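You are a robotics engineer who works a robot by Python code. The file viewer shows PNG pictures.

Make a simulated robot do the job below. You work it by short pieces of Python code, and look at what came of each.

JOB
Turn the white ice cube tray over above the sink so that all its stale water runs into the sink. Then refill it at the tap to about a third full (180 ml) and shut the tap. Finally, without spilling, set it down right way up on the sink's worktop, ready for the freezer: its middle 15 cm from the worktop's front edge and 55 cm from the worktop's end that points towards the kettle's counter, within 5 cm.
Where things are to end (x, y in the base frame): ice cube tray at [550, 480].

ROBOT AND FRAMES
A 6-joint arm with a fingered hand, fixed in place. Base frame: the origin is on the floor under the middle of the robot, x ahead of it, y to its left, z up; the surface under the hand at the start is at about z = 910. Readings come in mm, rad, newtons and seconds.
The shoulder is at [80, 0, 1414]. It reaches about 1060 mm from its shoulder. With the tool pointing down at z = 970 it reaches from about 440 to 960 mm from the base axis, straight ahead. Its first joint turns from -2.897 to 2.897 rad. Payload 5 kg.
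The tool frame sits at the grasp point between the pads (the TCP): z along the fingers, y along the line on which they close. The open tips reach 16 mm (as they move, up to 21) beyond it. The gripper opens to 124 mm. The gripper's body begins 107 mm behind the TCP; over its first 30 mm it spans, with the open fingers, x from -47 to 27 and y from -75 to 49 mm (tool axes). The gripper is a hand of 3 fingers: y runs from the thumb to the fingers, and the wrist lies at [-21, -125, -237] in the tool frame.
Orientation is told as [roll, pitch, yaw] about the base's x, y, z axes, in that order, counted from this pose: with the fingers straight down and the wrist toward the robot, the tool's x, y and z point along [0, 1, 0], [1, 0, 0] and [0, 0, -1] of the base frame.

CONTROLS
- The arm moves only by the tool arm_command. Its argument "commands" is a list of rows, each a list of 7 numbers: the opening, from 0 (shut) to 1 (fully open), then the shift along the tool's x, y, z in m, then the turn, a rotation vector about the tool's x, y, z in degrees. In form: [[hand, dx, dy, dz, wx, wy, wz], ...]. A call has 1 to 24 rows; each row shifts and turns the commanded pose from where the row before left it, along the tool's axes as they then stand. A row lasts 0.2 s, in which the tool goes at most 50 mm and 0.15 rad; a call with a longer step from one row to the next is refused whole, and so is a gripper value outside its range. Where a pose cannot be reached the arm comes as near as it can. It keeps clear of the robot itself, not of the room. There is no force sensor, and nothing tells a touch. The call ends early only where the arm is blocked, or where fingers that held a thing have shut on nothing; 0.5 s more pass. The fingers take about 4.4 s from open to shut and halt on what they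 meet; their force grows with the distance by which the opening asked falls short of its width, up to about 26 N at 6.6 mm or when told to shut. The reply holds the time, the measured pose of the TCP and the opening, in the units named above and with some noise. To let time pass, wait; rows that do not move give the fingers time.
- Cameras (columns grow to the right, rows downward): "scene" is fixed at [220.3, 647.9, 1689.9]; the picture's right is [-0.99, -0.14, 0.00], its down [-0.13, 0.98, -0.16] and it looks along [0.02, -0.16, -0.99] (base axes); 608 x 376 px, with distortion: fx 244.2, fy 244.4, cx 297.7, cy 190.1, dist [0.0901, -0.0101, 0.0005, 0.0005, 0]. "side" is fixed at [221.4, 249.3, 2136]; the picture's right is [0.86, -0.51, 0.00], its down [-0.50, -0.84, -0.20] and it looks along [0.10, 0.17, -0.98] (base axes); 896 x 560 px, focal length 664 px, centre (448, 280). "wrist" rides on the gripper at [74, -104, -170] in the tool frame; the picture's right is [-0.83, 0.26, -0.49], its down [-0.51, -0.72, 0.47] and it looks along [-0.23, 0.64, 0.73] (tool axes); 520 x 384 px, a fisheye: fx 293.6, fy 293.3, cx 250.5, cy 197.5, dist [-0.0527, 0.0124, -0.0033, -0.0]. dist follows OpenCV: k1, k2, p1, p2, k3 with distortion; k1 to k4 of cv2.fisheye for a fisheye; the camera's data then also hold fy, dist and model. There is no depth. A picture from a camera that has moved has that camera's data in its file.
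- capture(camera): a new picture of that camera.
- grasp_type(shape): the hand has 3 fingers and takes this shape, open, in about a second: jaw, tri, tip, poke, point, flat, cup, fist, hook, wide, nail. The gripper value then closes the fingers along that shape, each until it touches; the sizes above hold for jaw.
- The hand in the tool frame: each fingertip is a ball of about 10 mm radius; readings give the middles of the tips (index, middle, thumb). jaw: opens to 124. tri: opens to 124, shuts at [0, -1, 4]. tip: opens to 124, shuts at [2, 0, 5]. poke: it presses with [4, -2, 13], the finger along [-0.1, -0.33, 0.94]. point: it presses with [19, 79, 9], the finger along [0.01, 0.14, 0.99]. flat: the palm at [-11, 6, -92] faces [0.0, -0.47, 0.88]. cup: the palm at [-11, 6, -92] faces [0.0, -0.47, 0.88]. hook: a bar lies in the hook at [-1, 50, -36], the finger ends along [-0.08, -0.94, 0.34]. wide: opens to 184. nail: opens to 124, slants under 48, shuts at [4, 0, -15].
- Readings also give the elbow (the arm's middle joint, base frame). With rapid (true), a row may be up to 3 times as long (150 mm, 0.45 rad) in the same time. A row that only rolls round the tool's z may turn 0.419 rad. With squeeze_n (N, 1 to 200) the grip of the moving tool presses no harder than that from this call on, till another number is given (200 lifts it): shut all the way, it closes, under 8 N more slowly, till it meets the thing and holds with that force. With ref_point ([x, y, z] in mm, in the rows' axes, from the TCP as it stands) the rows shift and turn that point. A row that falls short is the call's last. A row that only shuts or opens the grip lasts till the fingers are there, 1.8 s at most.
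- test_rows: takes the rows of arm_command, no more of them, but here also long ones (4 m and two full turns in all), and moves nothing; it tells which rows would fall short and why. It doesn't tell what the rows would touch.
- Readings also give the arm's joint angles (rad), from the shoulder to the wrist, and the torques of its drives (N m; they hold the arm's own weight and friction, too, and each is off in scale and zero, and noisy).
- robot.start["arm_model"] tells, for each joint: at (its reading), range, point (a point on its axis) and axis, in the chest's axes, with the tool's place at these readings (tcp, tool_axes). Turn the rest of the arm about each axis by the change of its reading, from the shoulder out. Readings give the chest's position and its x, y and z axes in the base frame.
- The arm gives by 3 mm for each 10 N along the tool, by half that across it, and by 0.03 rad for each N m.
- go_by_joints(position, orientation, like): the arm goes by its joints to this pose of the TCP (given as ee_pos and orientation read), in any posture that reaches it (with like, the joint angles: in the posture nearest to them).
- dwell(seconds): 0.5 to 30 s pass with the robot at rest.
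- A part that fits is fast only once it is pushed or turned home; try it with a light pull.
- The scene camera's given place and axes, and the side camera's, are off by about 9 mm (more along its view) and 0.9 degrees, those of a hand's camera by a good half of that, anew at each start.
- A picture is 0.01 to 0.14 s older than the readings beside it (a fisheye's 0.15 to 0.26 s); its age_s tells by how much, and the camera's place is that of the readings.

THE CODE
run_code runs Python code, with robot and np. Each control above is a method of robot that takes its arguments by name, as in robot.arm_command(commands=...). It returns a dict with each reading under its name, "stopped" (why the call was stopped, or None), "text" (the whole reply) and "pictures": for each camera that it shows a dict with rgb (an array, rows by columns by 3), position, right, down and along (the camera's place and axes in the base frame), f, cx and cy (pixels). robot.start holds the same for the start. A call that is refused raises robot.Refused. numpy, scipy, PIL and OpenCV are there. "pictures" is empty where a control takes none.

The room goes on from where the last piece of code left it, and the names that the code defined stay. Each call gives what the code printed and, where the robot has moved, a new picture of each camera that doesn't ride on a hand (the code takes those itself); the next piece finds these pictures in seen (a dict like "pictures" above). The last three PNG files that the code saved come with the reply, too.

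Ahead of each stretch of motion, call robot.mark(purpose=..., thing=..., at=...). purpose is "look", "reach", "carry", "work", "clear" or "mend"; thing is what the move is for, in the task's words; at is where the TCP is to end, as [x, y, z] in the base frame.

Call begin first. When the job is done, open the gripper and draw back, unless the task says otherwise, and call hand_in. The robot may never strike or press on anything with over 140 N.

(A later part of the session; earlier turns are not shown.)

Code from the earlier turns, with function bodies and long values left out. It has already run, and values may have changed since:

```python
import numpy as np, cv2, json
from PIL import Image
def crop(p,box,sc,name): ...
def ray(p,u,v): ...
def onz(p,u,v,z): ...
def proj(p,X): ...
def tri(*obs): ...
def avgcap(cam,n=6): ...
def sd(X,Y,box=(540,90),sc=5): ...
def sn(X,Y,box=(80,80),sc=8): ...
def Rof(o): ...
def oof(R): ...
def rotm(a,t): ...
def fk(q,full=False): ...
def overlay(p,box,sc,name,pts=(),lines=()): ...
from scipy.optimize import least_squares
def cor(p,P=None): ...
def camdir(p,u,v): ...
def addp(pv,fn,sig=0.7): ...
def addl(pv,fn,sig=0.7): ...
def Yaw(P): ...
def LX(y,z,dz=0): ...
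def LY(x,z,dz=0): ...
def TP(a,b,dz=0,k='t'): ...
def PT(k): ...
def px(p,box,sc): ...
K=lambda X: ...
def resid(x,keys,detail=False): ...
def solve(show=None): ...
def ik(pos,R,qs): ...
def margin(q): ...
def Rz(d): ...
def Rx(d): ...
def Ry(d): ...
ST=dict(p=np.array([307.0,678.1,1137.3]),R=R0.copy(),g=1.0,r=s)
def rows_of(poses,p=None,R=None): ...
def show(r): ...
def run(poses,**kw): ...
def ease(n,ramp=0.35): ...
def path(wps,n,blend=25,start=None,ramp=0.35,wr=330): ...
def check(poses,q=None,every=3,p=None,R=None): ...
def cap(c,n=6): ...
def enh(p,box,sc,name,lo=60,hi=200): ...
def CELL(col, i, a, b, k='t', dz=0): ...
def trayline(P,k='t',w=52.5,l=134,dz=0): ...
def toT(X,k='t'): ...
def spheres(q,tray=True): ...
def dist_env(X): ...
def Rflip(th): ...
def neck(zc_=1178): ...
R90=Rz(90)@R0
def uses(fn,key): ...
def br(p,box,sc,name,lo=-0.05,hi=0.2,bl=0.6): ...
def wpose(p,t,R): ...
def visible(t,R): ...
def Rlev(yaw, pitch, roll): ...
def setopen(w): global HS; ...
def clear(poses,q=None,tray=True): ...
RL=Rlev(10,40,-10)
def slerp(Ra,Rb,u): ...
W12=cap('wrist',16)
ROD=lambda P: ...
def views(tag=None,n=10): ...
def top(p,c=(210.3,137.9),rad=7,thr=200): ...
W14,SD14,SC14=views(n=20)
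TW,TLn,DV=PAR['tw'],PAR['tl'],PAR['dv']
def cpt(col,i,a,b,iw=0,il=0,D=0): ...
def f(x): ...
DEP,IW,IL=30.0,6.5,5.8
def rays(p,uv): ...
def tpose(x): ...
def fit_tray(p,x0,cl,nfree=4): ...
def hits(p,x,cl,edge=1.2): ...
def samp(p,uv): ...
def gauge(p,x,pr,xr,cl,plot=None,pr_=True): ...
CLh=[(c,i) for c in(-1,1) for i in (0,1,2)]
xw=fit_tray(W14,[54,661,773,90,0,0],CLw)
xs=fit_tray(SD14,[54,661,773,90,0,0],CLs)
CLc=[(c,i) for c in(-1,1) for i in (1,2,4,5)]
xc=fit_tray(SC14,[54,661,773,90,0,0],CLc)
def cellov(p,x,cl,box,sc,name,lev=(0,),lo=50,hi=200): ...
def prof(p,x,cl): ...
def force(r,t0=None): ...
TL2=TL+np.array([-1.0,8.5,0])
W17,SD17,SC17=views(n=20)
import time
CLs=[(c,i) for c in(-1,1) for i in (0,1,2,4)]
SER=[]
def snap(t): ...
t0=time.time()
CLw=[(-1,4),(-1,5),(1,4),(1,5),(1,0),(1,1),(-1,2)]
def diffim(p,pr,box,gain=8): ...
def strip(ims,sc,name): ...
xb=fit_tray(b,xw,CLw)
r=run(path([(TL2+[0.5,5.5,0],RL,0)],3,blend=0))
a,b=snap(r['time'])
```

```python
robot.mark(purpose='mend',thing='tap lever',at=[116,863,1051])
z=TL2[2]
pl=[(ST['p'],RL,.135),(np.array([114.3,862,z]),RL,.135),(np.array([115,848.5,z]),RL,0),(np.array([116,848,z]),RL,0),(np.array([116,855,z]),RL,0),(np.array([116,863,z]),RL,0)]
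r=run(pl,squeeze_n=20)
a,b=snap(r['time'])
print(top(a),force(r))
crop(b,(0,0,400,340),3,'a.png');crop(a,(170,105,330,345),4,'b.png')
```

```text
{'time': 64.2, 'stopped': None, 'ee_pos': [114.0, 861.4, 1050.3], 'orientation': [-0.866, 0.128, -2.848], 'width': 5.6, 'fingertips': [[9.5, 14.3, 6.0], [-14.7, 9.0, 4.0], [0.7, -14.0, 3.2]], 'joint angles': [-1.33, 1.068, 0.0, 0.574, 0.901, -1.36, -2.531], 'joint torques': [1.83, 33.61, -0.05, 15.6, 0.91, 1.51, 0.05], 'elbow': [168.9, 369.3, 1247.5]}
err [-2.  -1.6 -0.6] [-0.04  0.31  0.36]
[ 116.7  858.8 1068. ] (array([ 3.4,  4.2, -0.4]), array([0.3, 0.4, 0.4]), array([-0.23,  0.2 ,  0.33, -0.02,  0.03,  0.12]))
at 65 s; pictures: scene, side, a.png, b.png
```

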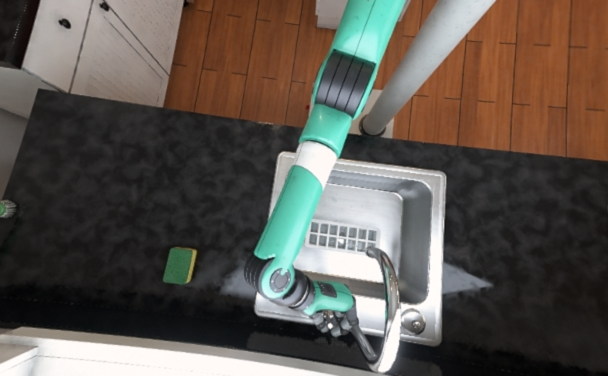

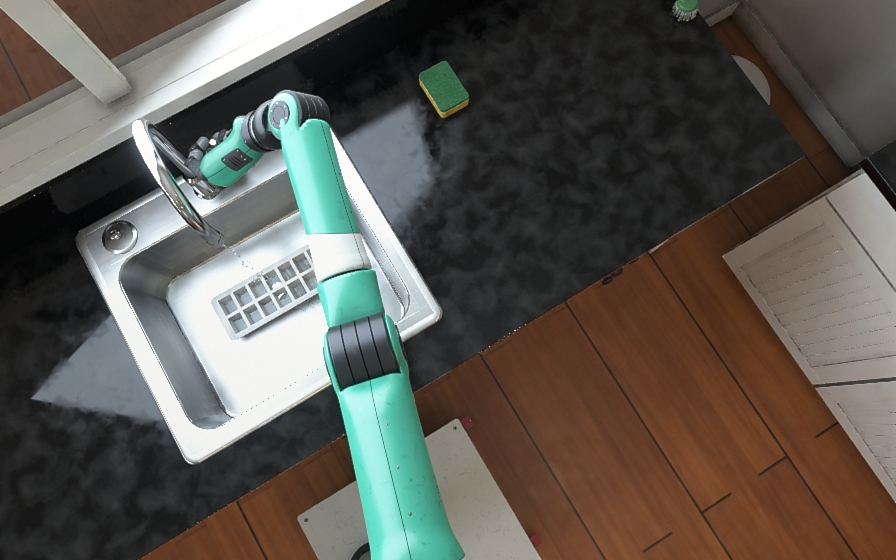

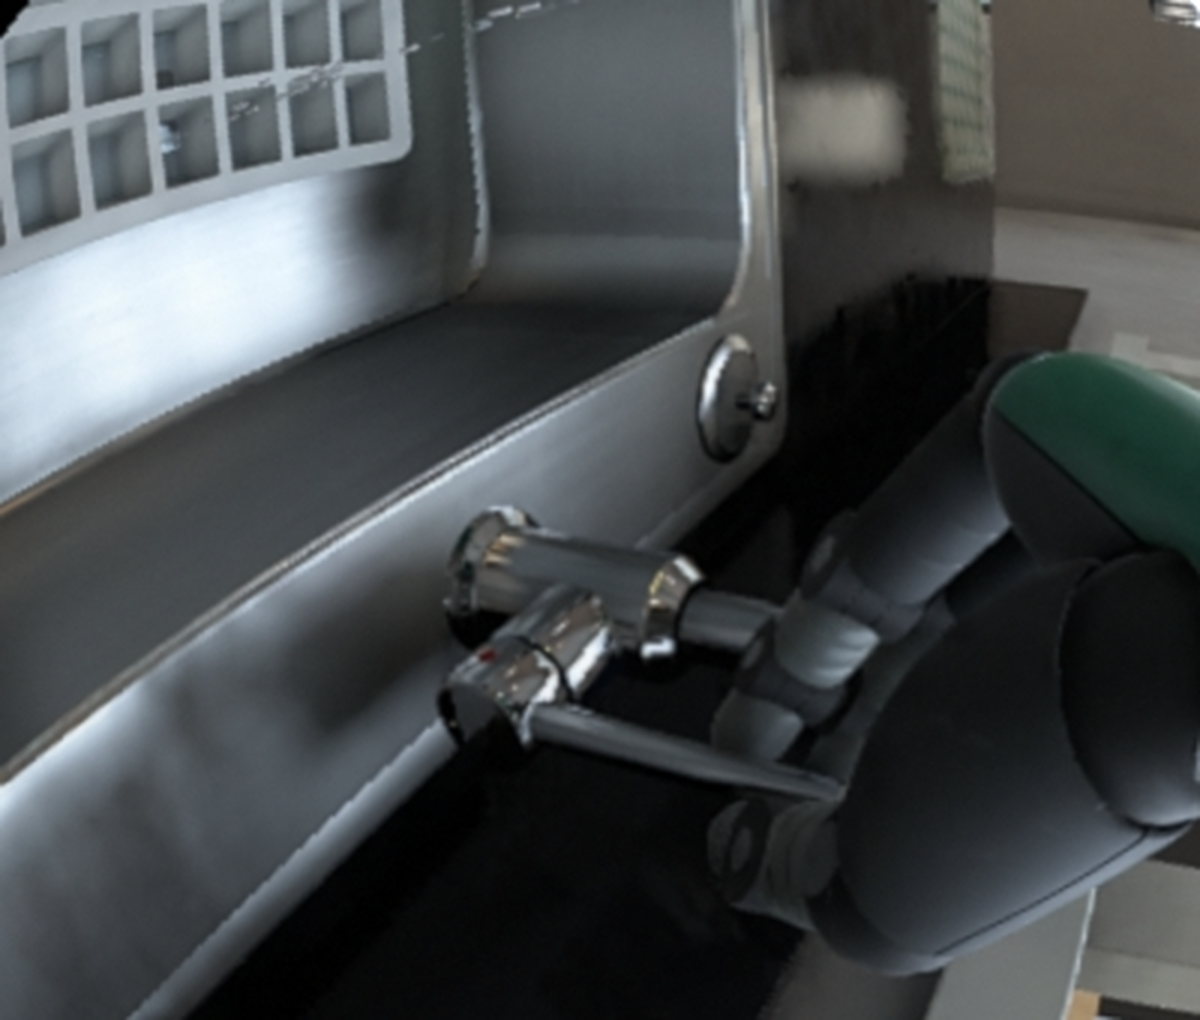

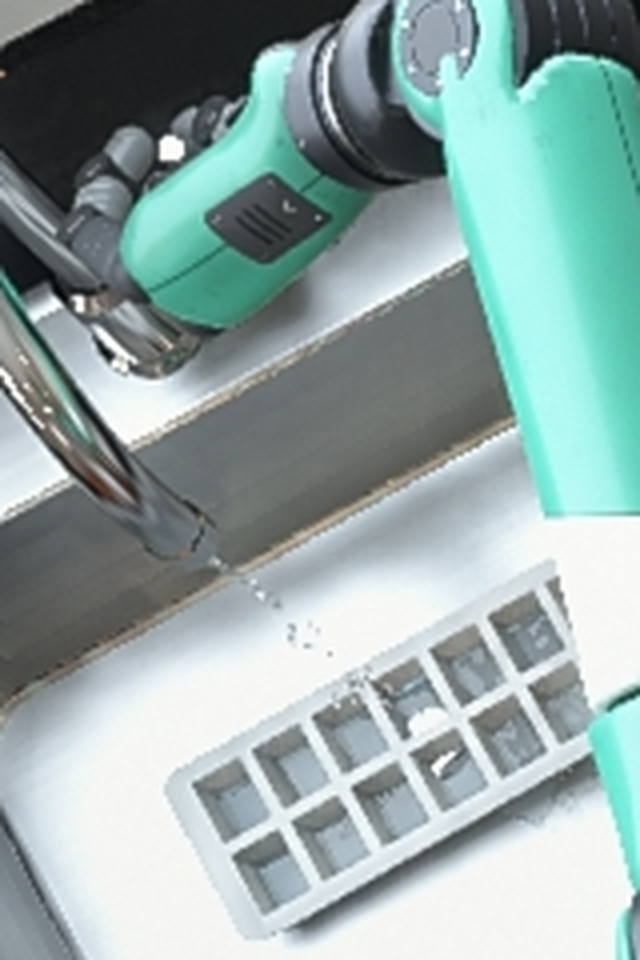

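```python
t0=time.time()
Us,hs,Xs,cis=hits(SD14,xs,CLs);REFS=np.log(np.asarray(SD14['rgb'])[Us[:,1],Us[:,0]]+1.);BINS=np.arange(-1,18,1.5)
def quick(a):
    D_=np.log(np.asarray(a['rgb'])[Us[:,1],Us[:,0]]+1.)-REFS
    print(' tint',[int(1000*np.median((D_[:,2]-D_[:,0])[abs(hs-b_)<.75])) for b_ in BINS]);print(' lum ',[int(1000*np.mean(np.abs(D_[abs(hs-b_)<.75,1]))) for b_ in BINS])
print(BINS)
for t,a_,b_ in SER[1:]: print(t);quick(a_)
im=np.hstack([np.asarray(W14['rgb'])[:85,:60],np.asarray(SER[-1][2]['rgb'])[:85,:60]]).astype(float)
cv2.imwrite('a.png',cv2.resize(np.clip((im-50)*2.1,0,255).astype(np.uint8)[...,::-1],None,fx=8,fy=8,interpolation=cv2.INTER_CUBIC),[cv2.IMWRITE_PNG_COMPRESSION,1])
print(time.time()-t0)
```

```text
[-1.   0.5  2.   3.5  5.   6.5  8.   9.5 11.  12.5 14.  15.5 17. ]
55.9
 tint [0, -1, 0, 0, 0, 0, 0, 0, 0, 0, 0, 0, 0]
 lum  [44, 43, 34, 37, 28, 26, 16, 11, 8, 8, 8, 8, 7]
-1
 tint [3, 4, 1, 0, 0, 0, 0, 0, 0, 0, 0, 0, 0]
 lum  [57, 69, 44, 51, 52, 56, 37, 29, 19, 12, 8, 8, 9]
61.2
 tint [7, 6, 5, 8, 1, 7, 6, 5, 0, 0, 0, -6, -2]
 lum  [98, 127, 121, 120, 108, 99, 81, 45, 34, 24, 24, 20, 24]
64.2
 tint [50, 47, 49, 49, 48, 49, 51, 39, 34, 25, 16, 9, 7]
 lum  [148, 176, 200, 222, 231, 144, 110, 60, 52, 35, 20, 21, 16]
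0.05729365348815918
at 65 s; pictures: a.png
```

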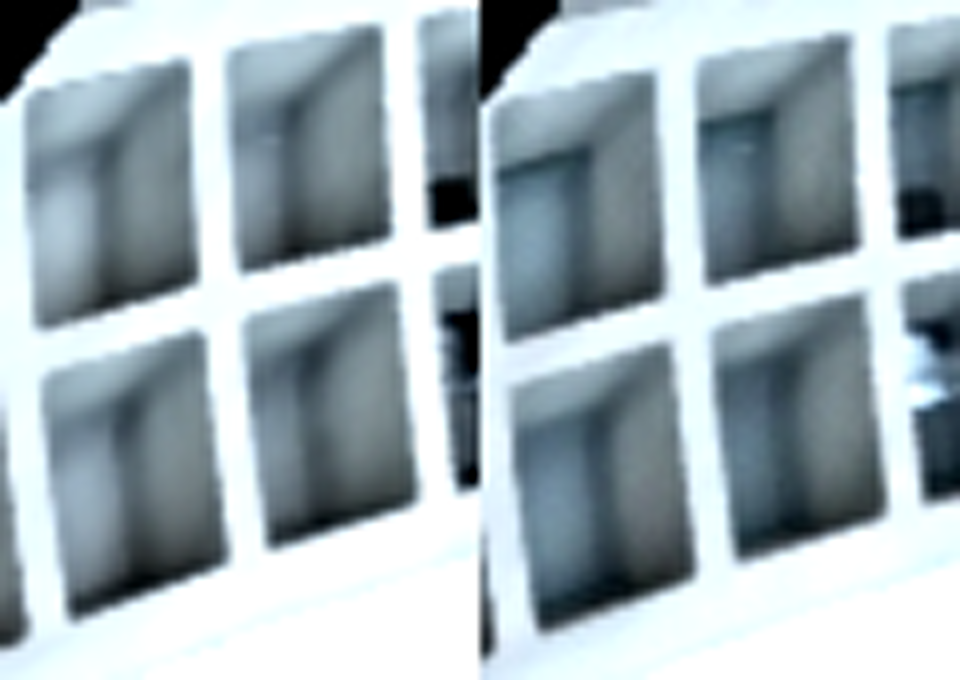

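```python
robot.mark(purpose='work',thing='tap lever',at=[114,873,1051])
r=run([(np.array([114.6,y_,z]),RL,0) for y_ in (866,870,873.5)],squeeze_n=200)
F_=force(r)[0];print(F_)
if F_[1]<4.5:
    robot.mark(purpose='mend',thing='tap lever',at=[116,864,1051])
    pb=np.array([115.5,844,z])
    r=run([(ST['p'],RL,.135),(np.array([114.3,858,z]),RL,.135),(pb,RL,0),(pb,RL,0),(np.array([116,852,z]),RL,0),(np.array([116,859,z]),RL,0),(np.array([116,863.5,z]),RL,0)])
a,b=snap(r['time'])
print(top(a),force(r))
crop(b,(0,0,400,340),3,'a.png');crop(a,(170,105,330,345),4,'b.png')
```

```text
{'time': 66.0, 'stopped': None, 'ee_pos': [110.3, 873.3, 1050.8], 'orientation': [-0.869, 0.127, -2.851], 'width': 2.6, 'fingertips': [[8.8, 8.5, 3.9], [-16.5, 3.2, 2.3], [0.0, -6.2, 1.1]], 'joint angles': [-1.335, 1.15, 0.0, 0.403, 0.922, -1.297, -2.599], 'joint torques': [2.59, 31.83, -0.23, 13.3, 0.2, 0.07, 0.11], 'elbow': [171.9, 385.2, 1282.6]}
err [-4.3 -0.2 -0.1] [0.11 0.42 0.21]
[ 4.6 -2.5 -1.1]
{'time': 68.8, 'stopped': None, 'ee_pos': [116.0, 858.8, 1048.7], 'orientation': [-0.859, 0.129, -2.849], 'width': 2.6, 'fingertips': [[8.9, 8.6, 4.1], [-16.1, 9.8, 5.1], [2.0, -11.0, 3.0]], 'joint angles': [-1.326, 1.066, 0.0, 0.579, 0.897, -1.367, -2.525], 'joint torques': [-3.4, 36.68, -0.67, 17.12, 2.38, 3.83, -0.5], 'elbow': [172.4, 372.2, 1248.1]}
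err [ 0.  -4.7 -2.2] [-0.41  0.14  0.25]
[ 116.7  867.8 1068. ] (array([-2.5, 17.7, -1.4]), array([0.3, 0.4, 0.4]), array([ 0.12, -0.17, -0.02,  0.04,  0.03,  0.07]))
at 69 s; pictures: scene, side, a.png, b.png
```

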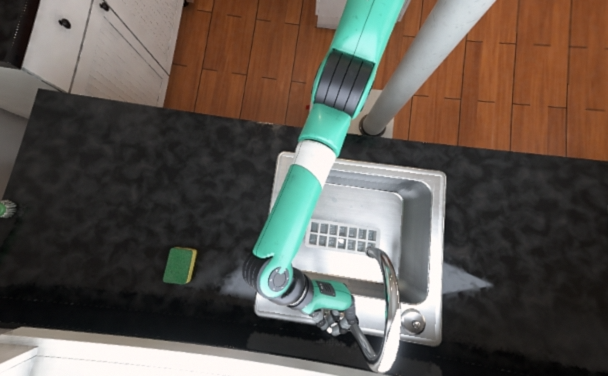

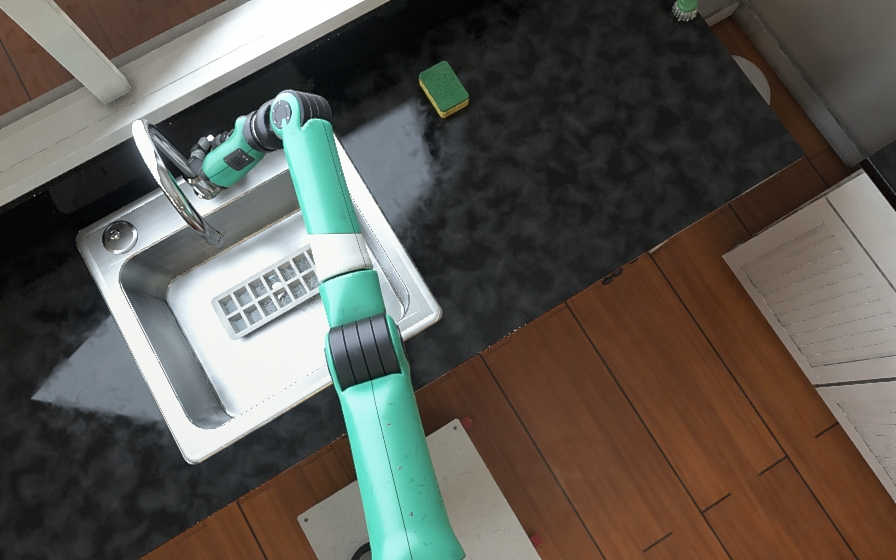

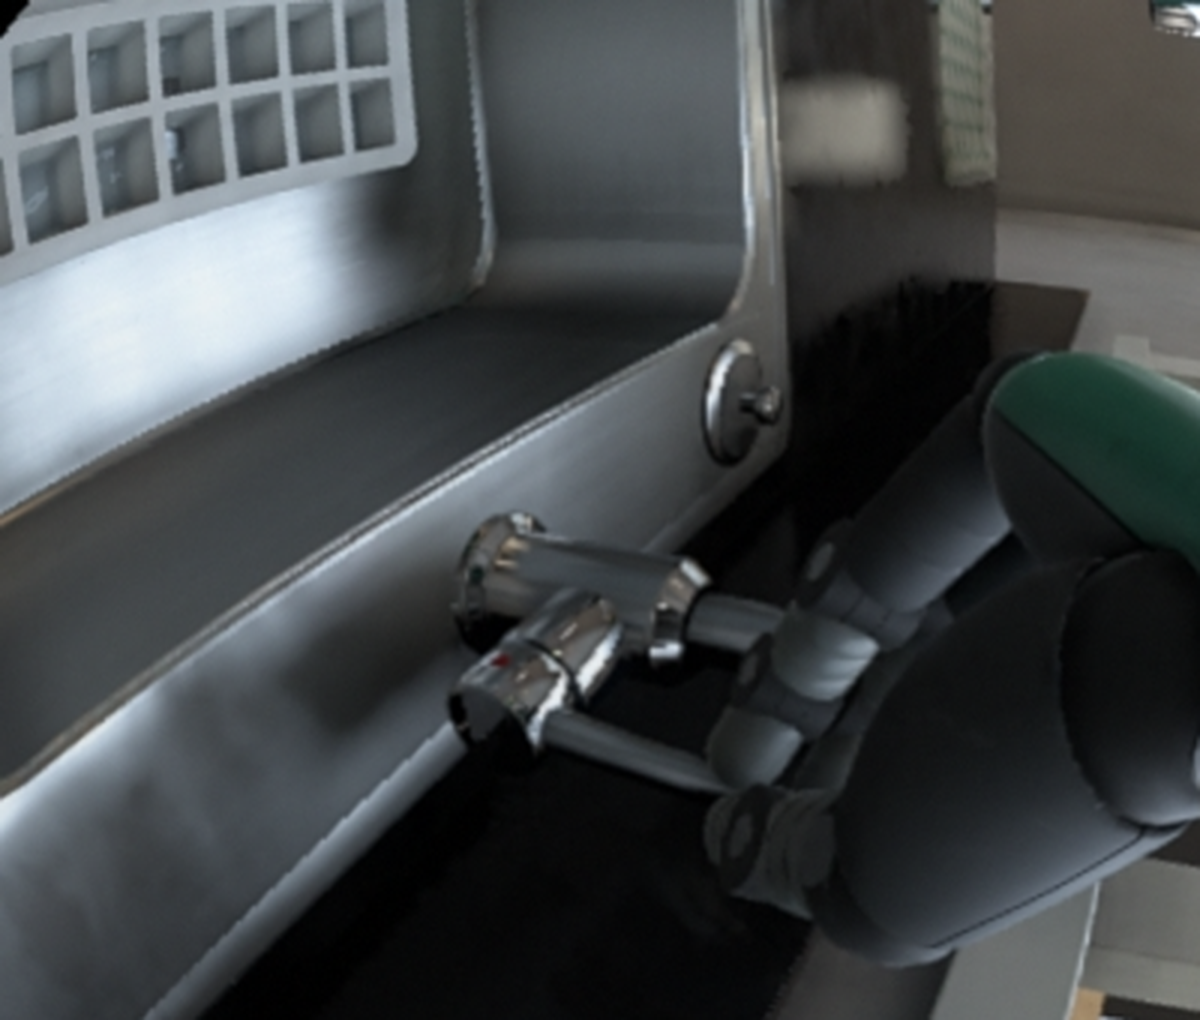

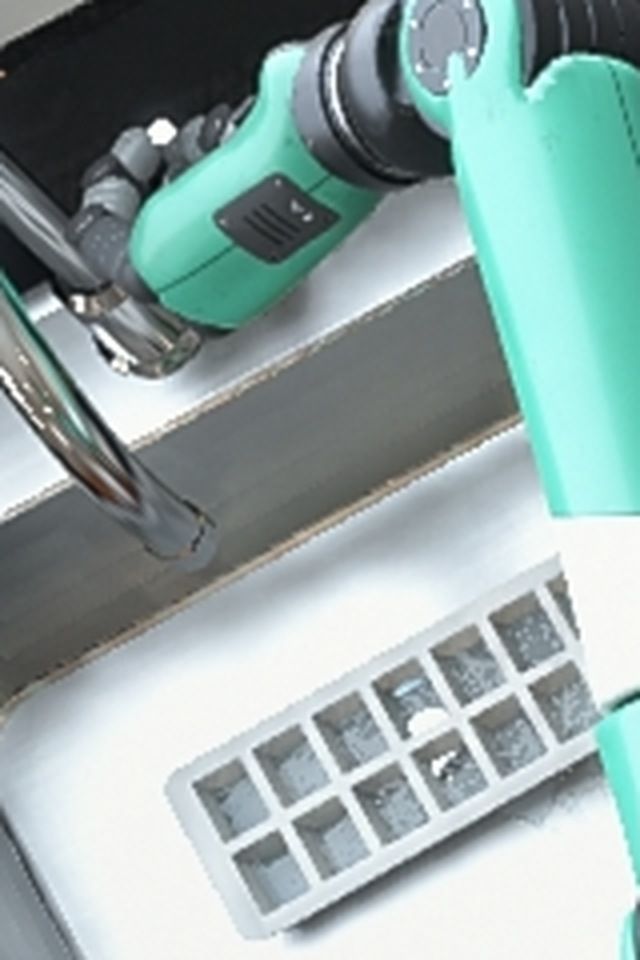

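```python
time.sleep(3)
W20,SD20,SC20=cap('wrist',20),cap('side',20),cap('scene',20)
CLw=[(c,i) for c in(-1,1) for i in (0,1,2,4,5)]
x20=fit_tray(W20,xw,CLw);print(x20)
print(np.arange(-4,22,1.5))
_=gauge(W20,x20,W14,xw,CLw);_=gauge(SD20,xs,SD14,xs,CLs);_=gauge(SC20,xc,SC14,xc,CLc)
for t,a_,b_ in SER[2:5]:
    print(t);cl=[(-1,4),(-1,5),(1,4),(1,5)];_=gauge(b_,fit_tray(b_,xw,CLw),W14,xw,cl)
cellov(W20,x20,[(1,5),(-1,4),(1,2)],(0,0,145,90),9,'a.png',lev=(10,),hi=170);cellov(SD20,xs,[(1,1),(-1,2)],(205,240,325,345),10,'b.png',lev=(10,),lo=70,hi=230)
```

```text
[ 57.53904546 658.88266156 774.74359986  90.05448342   0.           0.        ]
[-4.  -2.5 -1.   0.5  2.   3.5  5.   6.5  8.   9.5 11.  12.5 14.  15.5 17.  18.5 20.  21.5]
wrist level 10.0 step 0.052 rms 0.014 n 3375
  tint [54, 57, 51, 55, 50, 54, 54, 56, 45, 32, 17, 9, 4, 2, 1, 1, 0, 0]
  lum  [-22, -24, 4, -7, -15, -21, -47, -70, -70, -50, -30, -12, -12, -8, -8, -6, -4, -2]
side level 13.3 step 0.047 rms 0.018 n 993
  tint [49, 49, 52, 55, 56, 62, 58, 56, 56, 51, 42, 33, 25, 16, 10, 6, 3, 1]
  lum  [81, 62, 102, 116, 135, 153, 180, 141, 98, 65, 32, 26, 14, 3, 1, 1, -1, 0]
scene level 9.7 step 0.018 rms 0.010 n 214
  tint [44, 38, 38, 38, 37, 42, 38, 32, 32, 31, 28, 27, 25, 18, 15, 13, 8, None]
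  lum  [21, 53, 41, 42, 51, 0, 54, 68, 37, 37, 4, -13, 3, -8, -3, 5, -14, None]
-1
wrist level 9.7 step 0.003 rms 0.010 n 1680
  tint [2, 0, 2, 0, 1, 0, 1, 0, 0, 0, -1, -1, -3, -3, -1, -4, -1, -2]
  lum  [1, 1, -9, -5, -9, -4, -17, -15, -14, -17, -16, -14, -17, -15, -16, -17, -16, -15]
61.2
wrist level 8.3 step 0.054 rms 0.017 n 1435
  tint [56, 60, 58, 56, 59, 56, 49, 45, 29, 22, 12, 4, 5, 0, -1, 0, -1, 0]
  lum  [-89, -78, -69, -53, -55, -72, -63, -83, -66, -46, -42, -33, -34, -38, -32, -42, -37, -39]
64.2
wrist level 9.2 step 0.055 rms 0.015 n 1698
  tint [60, 55, 58, 60, 59, 61, 56, 51, 40, 26, 15, 10, 8, 3, 2, 0, 0, -1]
  lum  [-80, -73, -49, -58, -63, -73, -92, -105, -96, -70, -53, -45, -42, -39, -34, -36, -35, -32]
at 69 s; pictures: a.png, b.png
```

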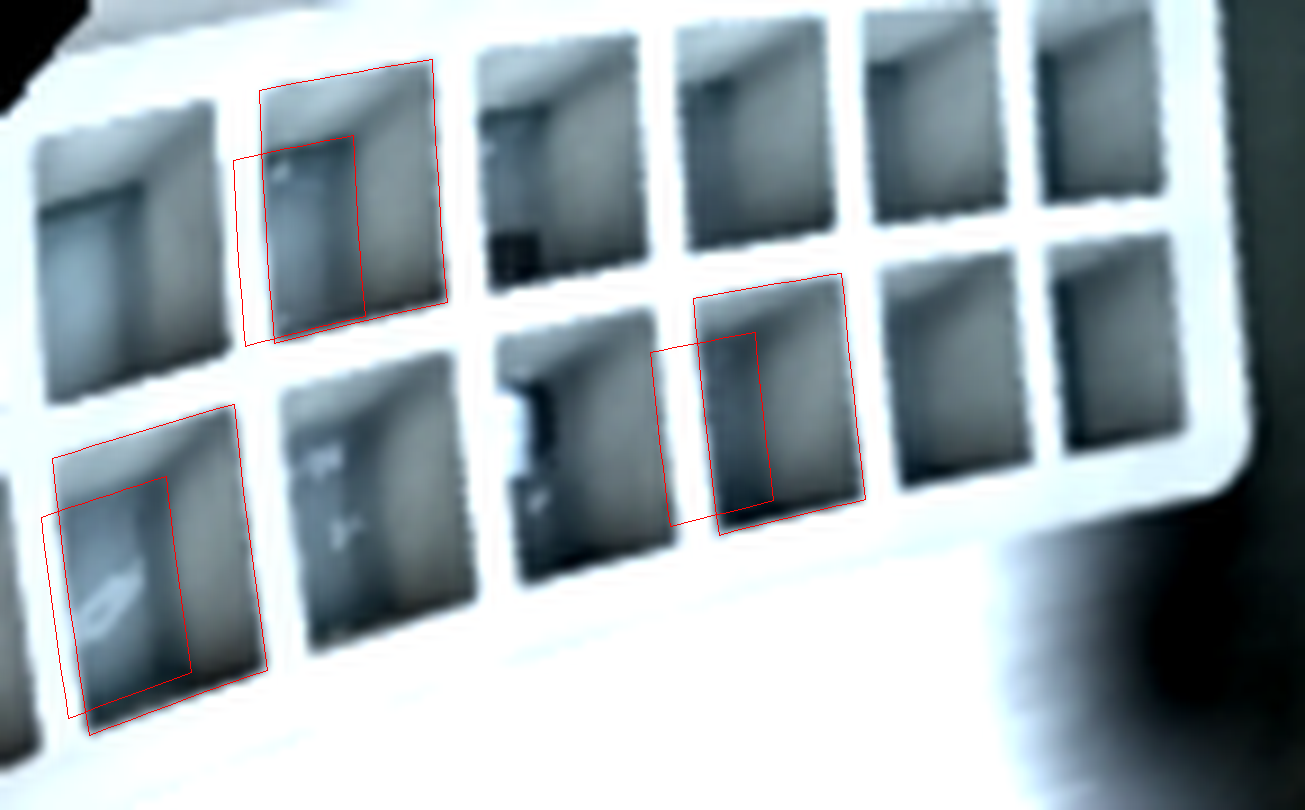

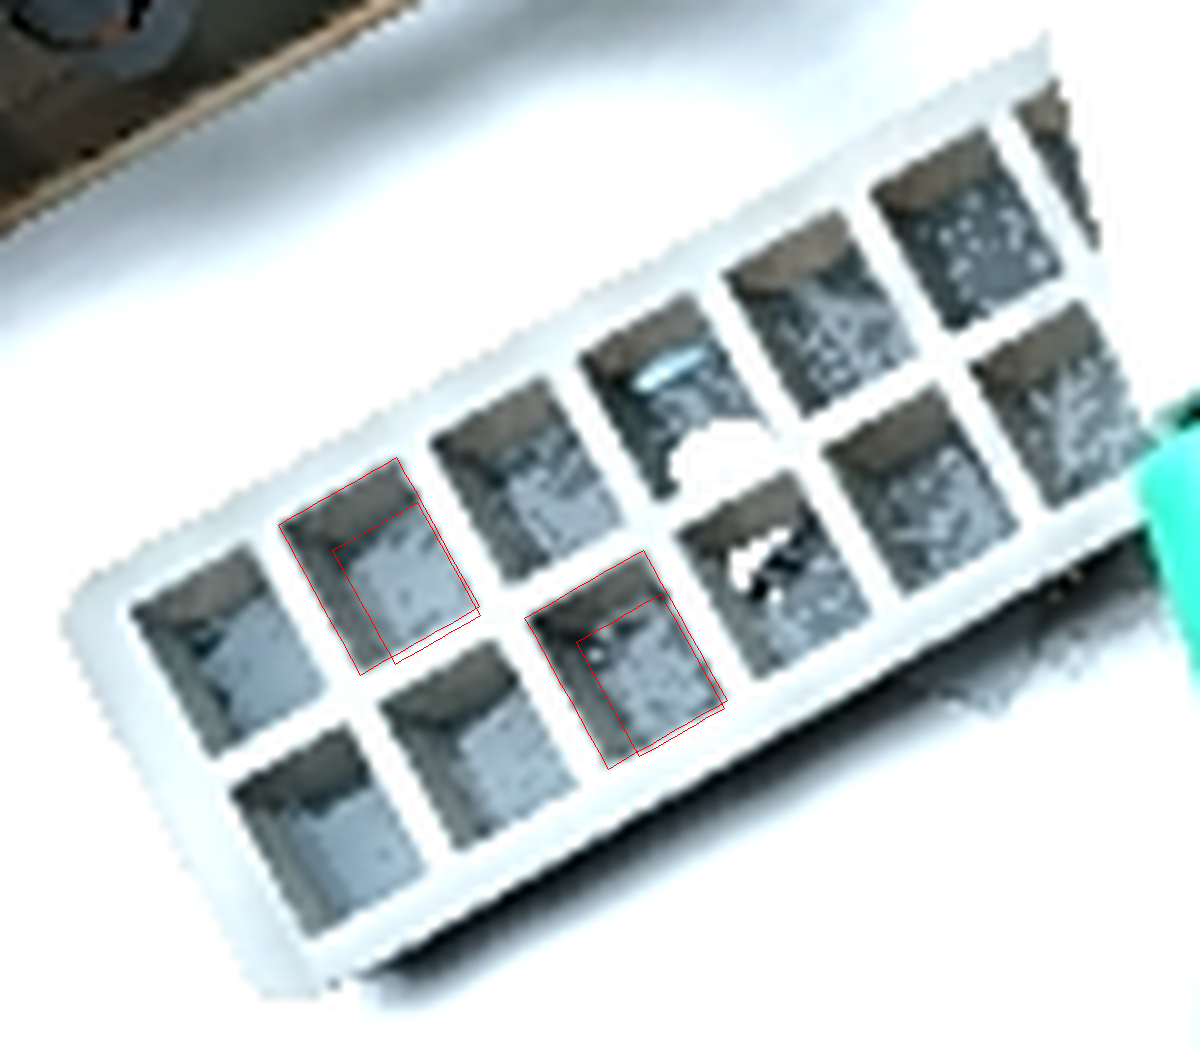

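```python
cl=[(-1,4),(-1,5),(1,4),(1,5)]
def wlevel(p,cl,x=None,ref=W14,xr=None,wall='L'):
    x=fit_tray(p,xw,CLw) if x is None else x;xr=xw if xr is None else xr
    U,h,X,ci=hits(p,x,cl);t,R=tpose(xr);ur=proj(cor(ref),t+X@R.T)-.5
    ww=np.abs(np.abs(np.abs(X[:,0])-(TW+DV)/2)-((TW-DV)/2+X[:,2]*IW/DEP))<.01
    ok=(ur>1).all(1)&(h>-6)&((~ww) if wall=='L' else (ww|(h<0)))
    D_=(np.log(samp(p,U)+1)-np.log(samp(ref,ur)+1))[ok];h=h[ok];v=D_[:,2]-D_[:,0]
    so=least_squares(lambda k:k[0]/(1+np.exp((h-k[1])/k[2]))+k[3]-v,[.05,11,1.2,0],loss='soft_l1',f_scale=.01)
    return so.x.round(3)
for t,a_,b_ in SER[3:]+[(69,SD20,W20)]:
    x_=fit_tray(b_,xw,CLw);print(t,wlevel(b_,cl,x_),wlevel(b_,[(1,4),(1,5)],x_),wlevel(b_,[(1,4),(1,5)],x_,wall='W'))
print([(c,wlevel(W20,[c],x20)[1]) for c in CLw])
Us2,hs2,Xs2,cis2=hits(SD14,xs,[(c,i) for c in (-1,1) for i in (0,1,2)],edge=.6)
from PIL import ImageDraw
im=Image.new('RGB',(1200,900),'white');d=ImageDraw.Draw(im)
for k,(t,a_,b_) in enumerate(SER[:6]):
    D_=(np.asarray(a_['rgb'],float)-SD14['rgb'])[Us2[:,1],Us2[:,0],1];ox,oy=(k%2)*600+100,(k//2)*300+230
    for L in range(0,21,2): d.line([ox+L*22,oy-220,ox+L*22,oy+50],fill=(220,220,220));d.text((ox+L*22,oy+52),str(L),fill='black')
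    d.line([ox-90,oy,ox+480,oy],fill='gray');d.text((ox+400,oy-200),str(t),fill='black')
    for h_,v_ in zip(hs2,D_):
        if -4<h_<22: d.ellipse([ox+h_*22-1.5,oy-v_*3.5-1.5,ox+h_*22+1.5,oy-v_*3.5+1.5],fill='blue')
im.save('a.png')
```

```text
61.2 [ 0.058  8.014  1.663 -0.001] [0.061 7.935 1.814 0.001] [ 0.07   7.745  4.386 -0.003]
64.2 [ 0.058  9.149  1.579 -0.001] [ 0.062  8.91   2.038 -0.002] [ 0.066 11.544  4.781 -0.005]
68.8 [ 0.057 10.133  1.367  0.001] [0.058 9.561 1.32  0.002] [ 0.054 12.886  2.43   0.005]
69 [ 0.056 10.092  1.386 -0.001] [0.057 9.714 1.369 0.   ] [ 0.056 12.873  2.78   0.001]
[((-1, 0), np.float64(8.466)), ((-1, 1), np.float64(8.898)), ((-1, 2), np.float64(9.632)), ((-1, 4), np.float64(10.218)), ((-1, 5), np.float64(10.73)), ((1, 0), np.float64(8.339)), ((1, 1), np.float64(8.881)), ((1, 2), np.float64(10.921)), ((1, 4), np.float64(9.498)), ((1, 5), np.float64(9.941))]
at 69 s; pictures: a.png
```

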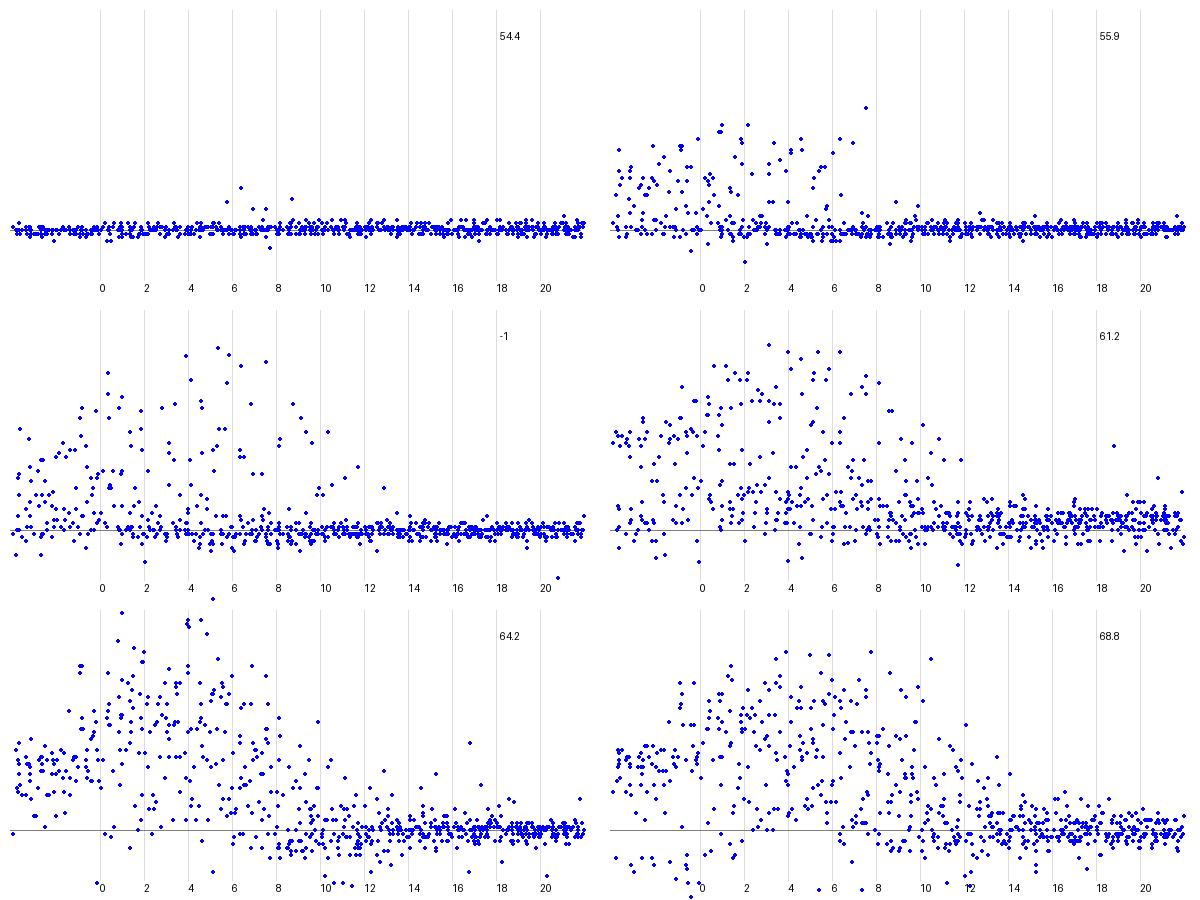

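```python
t0=time.time();x_=fit_tray(W20,xw,cl+[(1,2),(-1,2)]);print(time.time()-t0,x_)
t0=time.time();print(wlevel(W20,cl,x_),time.time()-t0)
x12=fit_tray(W12,xw,CLw);print(x12,wlevel(W20,cl,x_,W12,x12))
CLf=cl+[(-1,2),(1,0)]
print([wlevel(s_[2],cl,fit_tray(s_[2],xw,CLf))[1] for s_ in SER[3:]])
U,h,X,ci=hits(W12,x12,cl);t,R=tpose(xw);ur=proj(cor(W14),t+X@R.T)-.5;D_=np.log(samp(W12,U)+1)-np.log(samp(W14,ur)+1)
print([int(1000*np.mean((D_[:,2]-D_[:,0])[abs(h-b_)<1])) for b_ in range(-2,24,2)])
```

```text
0.0416109561920166 [ 57.81714954 658.96861799 775.35749178  90.07117807   0.           0.        ]
[ 0.056 10.119  1.377 -0.001] 0.008954524993896484
[ 57.53424472 660.86192166 774.99453841  90.06836006   0.           0.        ] [ 0.06  10.339  1.619 -0.009]
[np.float64(7.929), np.float64(9.155), np.float64(10.137)]
[1, 6, 1, 3, 2, 0, 2, 0, 1, 0, -1, 1, 0]
at 69 s; pictures: none, as the robot has not moved
```

```python
TARGET=14.5
robot.mark(purpose='reach',thing='tap lever',at=[114,871,1051])
p1=np.array([115.5,858.5,z])
pl=[(p1,RL,.15),(p1,RL,.15)];pl+=path([(TL2,RL,.15)],4,start=pl[-1],blend=0);pl+=[(TL2,RL,0),(TL2,RL,0)]
r=run(pl,squeeze_n=14);print(force(r))
robot.mark(purpose='work',thing='tap lever',at=[116,862,1051])
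po=TL2+[0.3,-12,-0.7];pb=np.array([115.5,840,z])
pl=path([(po,RL,0)],5,blend=0)+[(po,RL,0),(po,RL,.135),(np.array([114.8,849,z]),RL,.135),(pb,RL,.135),(pb,RL,0)]
SER2=[];LV=[]
try:
    r=run(pl,squeeze_n=14);tstart=r['time']
    sdo=cap('side',1)
    while True:
        b=robot.capture(camera='wrist')['pictures']['wrist'];b['cam']='wrist'
        k=wlevel(b,cl,fit_tray(b,xw,CLf));t=r['time']-0.1;SER2.append((t,b));LV.append((t,k[1]));print(round(t,1),k)
        A_=np.array(LV);sl=0.4
        if len(LV)>=3: sl=float(np.clip(np.polyfit(A_[:,0],A_[:,1],1)[0],0.2,1.5))
        now=np.mean(A_[:,1]+sl*(t-A_[:,0]));rem=(TARGET-now)/sl-1.15
        if rem<0.3 or t-tstart>15: break
        if rem<2.2:
            r=robot.dwell(seconds=max(0.5,rem-0.1));break
        r=robot.dwell(seconds=1.0)
finally:
    r=run([(np.array([116,y_,z]),RL,0) for y_ in (847,854,859,862)],squeeze_n=200)
W21,SD21,SC21=cap('wrist',12),cap('side',12),cap('scene',6)
print('open',top(sdo,(213,144)),'now',top(SD21),force(r),'slope',sl)
x21=fit_tray(W21,xw,CLw);print(wlevel(W21,cl,x21),[(c,wlevel(W21,[c],x21)[1]) for c in CLw])
cellov(W21,x21,[(1,5),(-1,4),(1,2)],(0,0,145,90),9,'a.png',lev=(14.5,),hi=170);crop(SD21,(170,105,330,345),4,'b.png')
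```

```text
{'time': 72.0, 'stopped': None, 'ee_pos': [114.1, 870.4, 1050.2], 'orientation': [-0.868, 0.131, -2.852], 'width': 4.9, 'fingertips': [[7.4, 15.3, 5.3], [-16.2, 5.5, 3.0], [0.0, -12.3, 2.6]], 'joint angles': [-1.332, 1.127, 0.0, 0.454, 0.911, -1.314, -2.58], 'joint torques': [-1.34, 33.33, 0.14, 14.04, 1.67, -0.34, 0.1], 'elbow': [172.4, 383.5, 1271.2]}
err [-0.2 -0.2 -0.7] [0.12 0.18 0.15]
(array([-0.4, -2.2,  1.6]), array([0.3, 0.4, 0.4]), array([-0.36,  0.8 , -0.69, -0.08, -0.03, -0.05]))
{'time': 76.4, 'stopped': None, 'ee_pos': [115.1, 839.5, 1049.6], 'orientation': [-0.868, 0.133, -2.852], 'width': 0.7, 'fingertips': [[9.4, 4.2, 4.5], [-15.3, 8.2, 4.3], [0.5, -9.4, 1.6]], 'joint angles': [-1.323, 0.955, 0.0, 0.803, 0.883, -1.433, -2.445], 'joint torques': [-0.15, 31.19, -0.36, 15.2, 1.46, 0.74, 0.07], 'elbow': [166.5, 348.8, 1208.4]}
err [-0.4 -0.5 -1.3] [0.15 0.07 0.15]
76.3 [ 0.052 11.75   1.224 -0.001]
77.8 [ 0.053 12.103  1.269  0.   ]
79.1 [ 0.051 12.808  1.259  0.001]
80.5 [ 0.052 12.925  1.372 -0.   ]
81.8 [ 0.05  13.87   1.182  0.003]
{'time': 84.4, 'stopped': None, 'ee_pos': [117.0, 853.3, 1052.9], 'orientation': [-0.863, 0.132, -2.845], 'width': 0.0, 'fingertips': [[12.6, 4.2, 4.6], [-15.5, 7.6, 4.4], [3.9, -5.9, 2.2]], 'joint angles': [-1.326, 1.035, 0.0, 0.646, 0.89, -1.389, -2.501], 'joint torques': [-2.21, 36.51, -0.06, 18.08, 1.71, 6.34, -0.6], 'elbow': [171.4, 364.8, 1234.0]}
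err [ 1.  -8.7  2. ] [-0.14  0.04  0.51]
open [ 117.1  854.8 1068. ] now [ 116.6  867.8 1068. ] (array([-1. , 28.6, -5.4]), array([0.3, 0.4, 0.4]), array([ 0.35, -0.93,  0.99,  0.12,  0.13,  0.31])) slope 0.3679499467518616
[ 0.056 14.971  1.442 -0.003] [((-1, 0), np.float64(14.159)), ((-1, 1), np.float64(13.972)), ((-1, 2), np.float64(14.127)), ((-1, 4), np.float64(14.772)), ((-1, 5), np.float64(15.448)), ((1, 0), np.float64(14.192)), ((1, 1), np.float64(14.332)), ((1, 2), np.float64(15.267)), ((1, 4), np.float64(14.675)), ((1, 5), np.float64(15.061))]
at 84 s; pictures: scene, side, a.png, b.png
```

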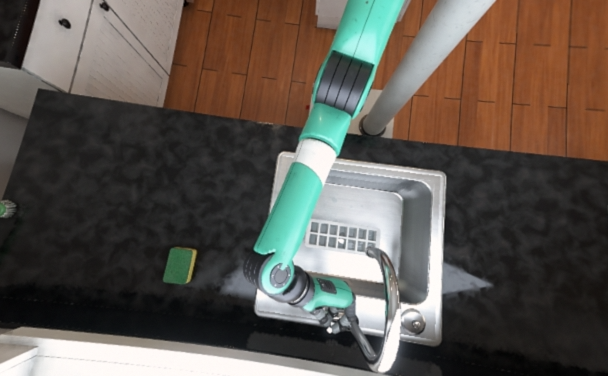

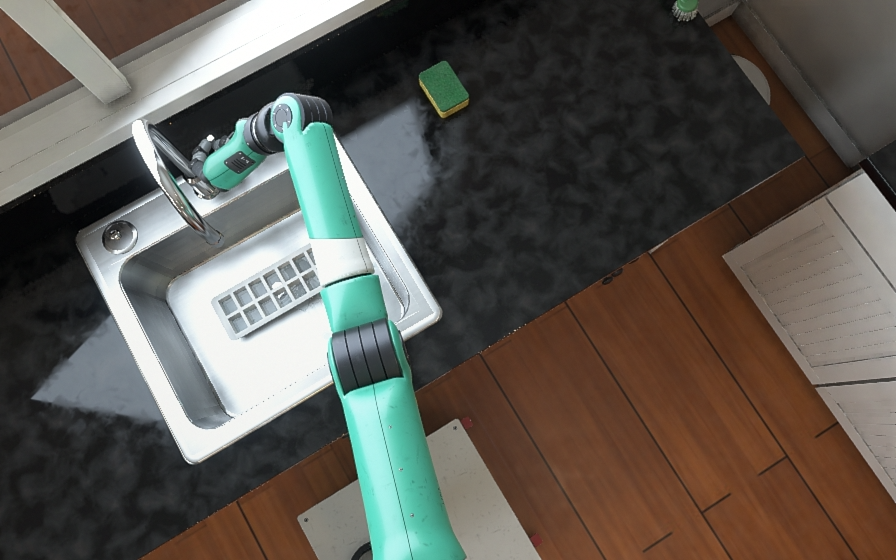

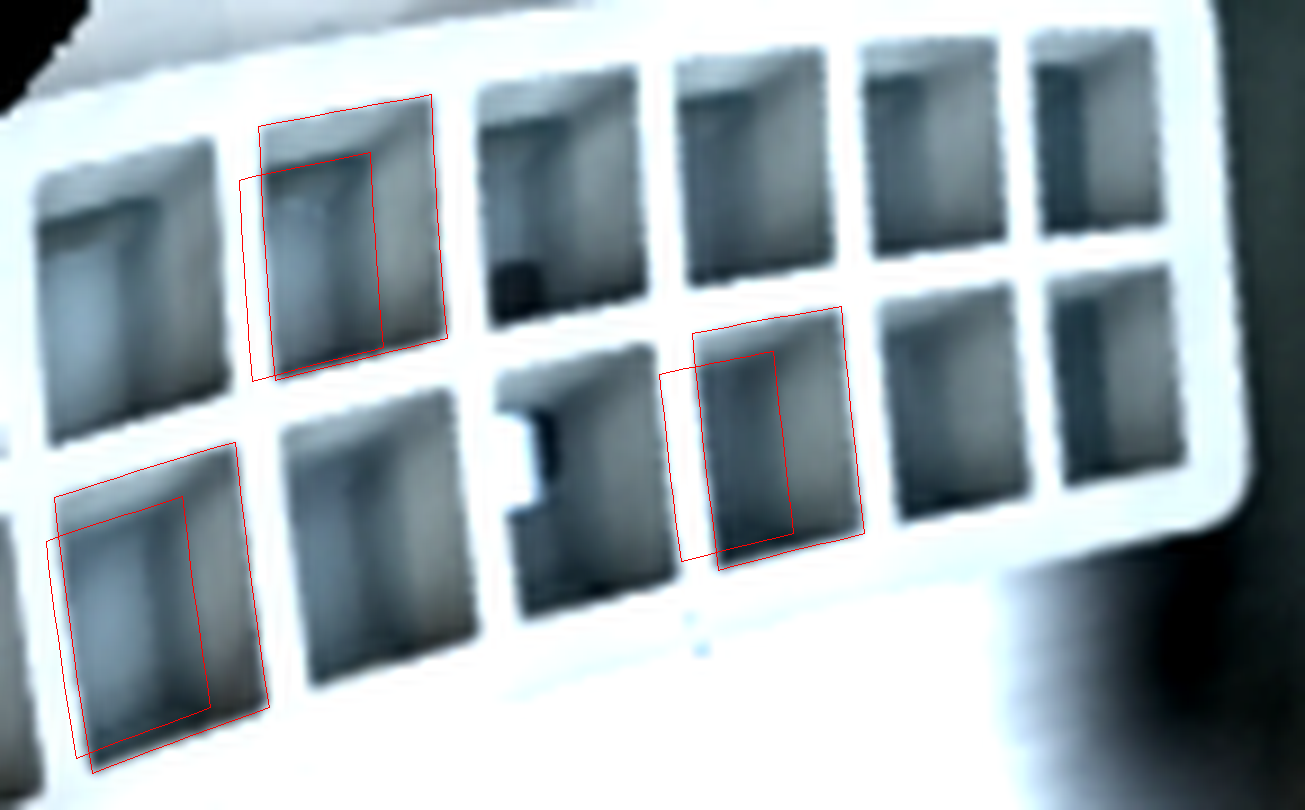

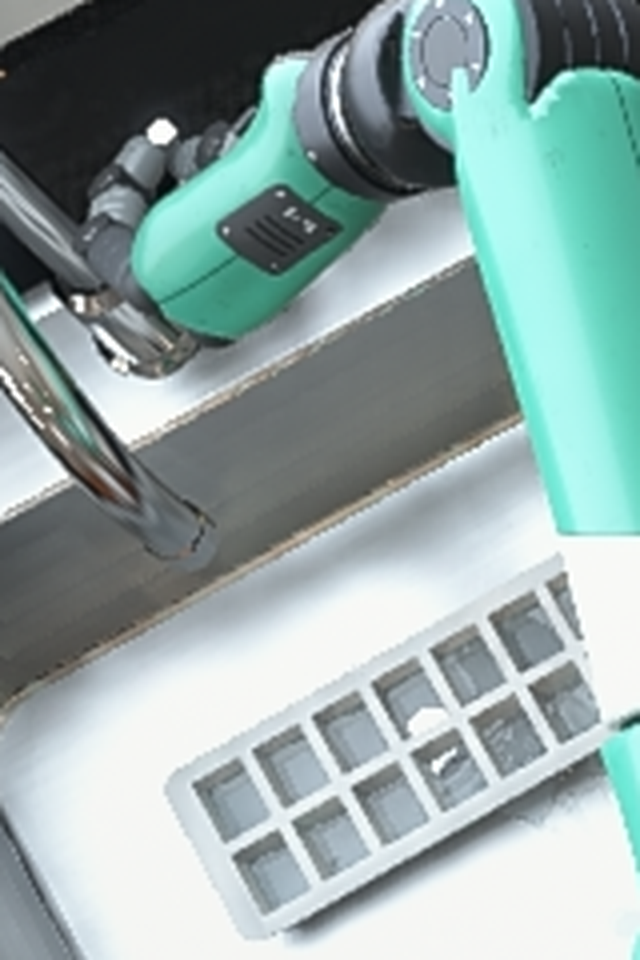

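```python
GT=np.array([55,660.7,762.])
dn=path([([124,822,1053],RL,0),([140,780,1048],RL,0),([150,690,970],slerp(R90,RL,0.55),0),([57,656,840],R90,0),(GT+[0,0,45],R90,0)],24,blend=22,ramp=0.25)
dn=[(p_,R_,float(np.clip(0.05*(i-1),0,1))) for i,(p_,R_,g) in enumerate(dn)]
check(dn,every=4);clear(dn,tray=False)
robot.mark(purpose='reach',thing='white ice cube tray',at=[55,661,762])
r=run(dn)
W22,SD22,SC22=cap('wrist',12),cap('side',6),cap('scene',6)
print(top(SD22));x22=fit_tray(W22,[55,660,775,90,0,0],CLh);print(x22)
crop(W22,(0,0,520,384),2.5,'a.png')
```

```text
max step mm 32.1 deg 6.9
0 [ 117.  857. 1051.] q [-1.33  1.04  0.64  0.89 -1.38 -2.5 ] m 0.50 e 1e-07 dq 0.01 elb [ 172.  366. 1237.] fa [ 201.  484. 1210.] wr [ 261.  725. 1237.]
4 [ 141.  768. 1038.] q [-1.26  0.72  1.22  0.88 -1.54 -2.23] m 0.47 e 8e-09 dq 0.11 elb [ 171.  289. 1128.] fa [ 209.  407. 1133.] wr [ 279.  630. 1223.]
8 [147. 721. 997.] q [-1.27  0.51  1.48  0.76 -1.4  -1.74] m 0.61 e 8e-06 dq 0.12 elb [ 150.  227. 1072.] fa [ 186.  345. 1084.] wr [ 253.  563. 1187.]
12 [137. 685. 952.] q [-1.33  0.37  1.62  0.55 -1.26 -1.22] m 0.74 e 3e-09 dq 0.14 elb [ 125.  180. 1041.] fa [ 154.  300. 1052.] wr [ 209.  522. 1154.]
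16 [ 98. 671. 898.] q [-1.46  0.31  1.6   0.26 -1.15 -0.63] m 0.86 e 3e-09 dq 0.15 elb [  99.  162. 1031.] fa [ 113.  285. 1032.] wr [ 140.  520. 1116.]
20 [ 62. 658. 846.] q [-1.56  0.31  1.51  0.02 -1.15 -0.08] m 0.86 e 5e-06 dq 0.11 elb [  82.  163. 1030.] fa [  83.  286. 1020.] wr [  85.  529. 1081.]
23 [ 55. 661. 807.] q [-1.58  0.31  1.4  -0.   -1.07  0.01] m 0.94 e 5e-08 dq 0.02 elb [  79.  166. 1032.] fa [  78.  288. 1009.] wr [  76.  536. 1045.]
{('neck', 'hand'): (22, 0, 'hand4'), ('counter', 'hand'): (44, 23, 'hand0'), ('wall', 'hand'): (57, 0, 'hand1'), ('counter', 'fore'): (56, 23, 'fore')}
{'time': 89.6, 'stopped': None, 'ee_pos': [55.6, 659.0, 806.7], 'orientation': [0.002, 0.004, 1.573], 'width': 118.0, 'fingertips': [[9.4, 68.4, 4.9], [-15.9, 71.1, 5.8], [0.1, -71.9, 1.9]], 'joint angles': [-1.576, 0.312, 0.0, 1.401, 0.0, -1.072, 0.003], 'joint torques': [-0.49, 20.75, -0.27, 15.64, 0.27, 1.43, 0.05], 'elbow': [79.5, 165.0, 1028.8]}
err [ 0.6 -1.7 -0.3] [-0.23  0.11  0.13]
[ 116.7  867.8 1068. ]
[ 54.94023926 659.8922322  774.89844656  90.15615908   0.           0.        ]
at 90 s; pictures: scene, side, a.png
```

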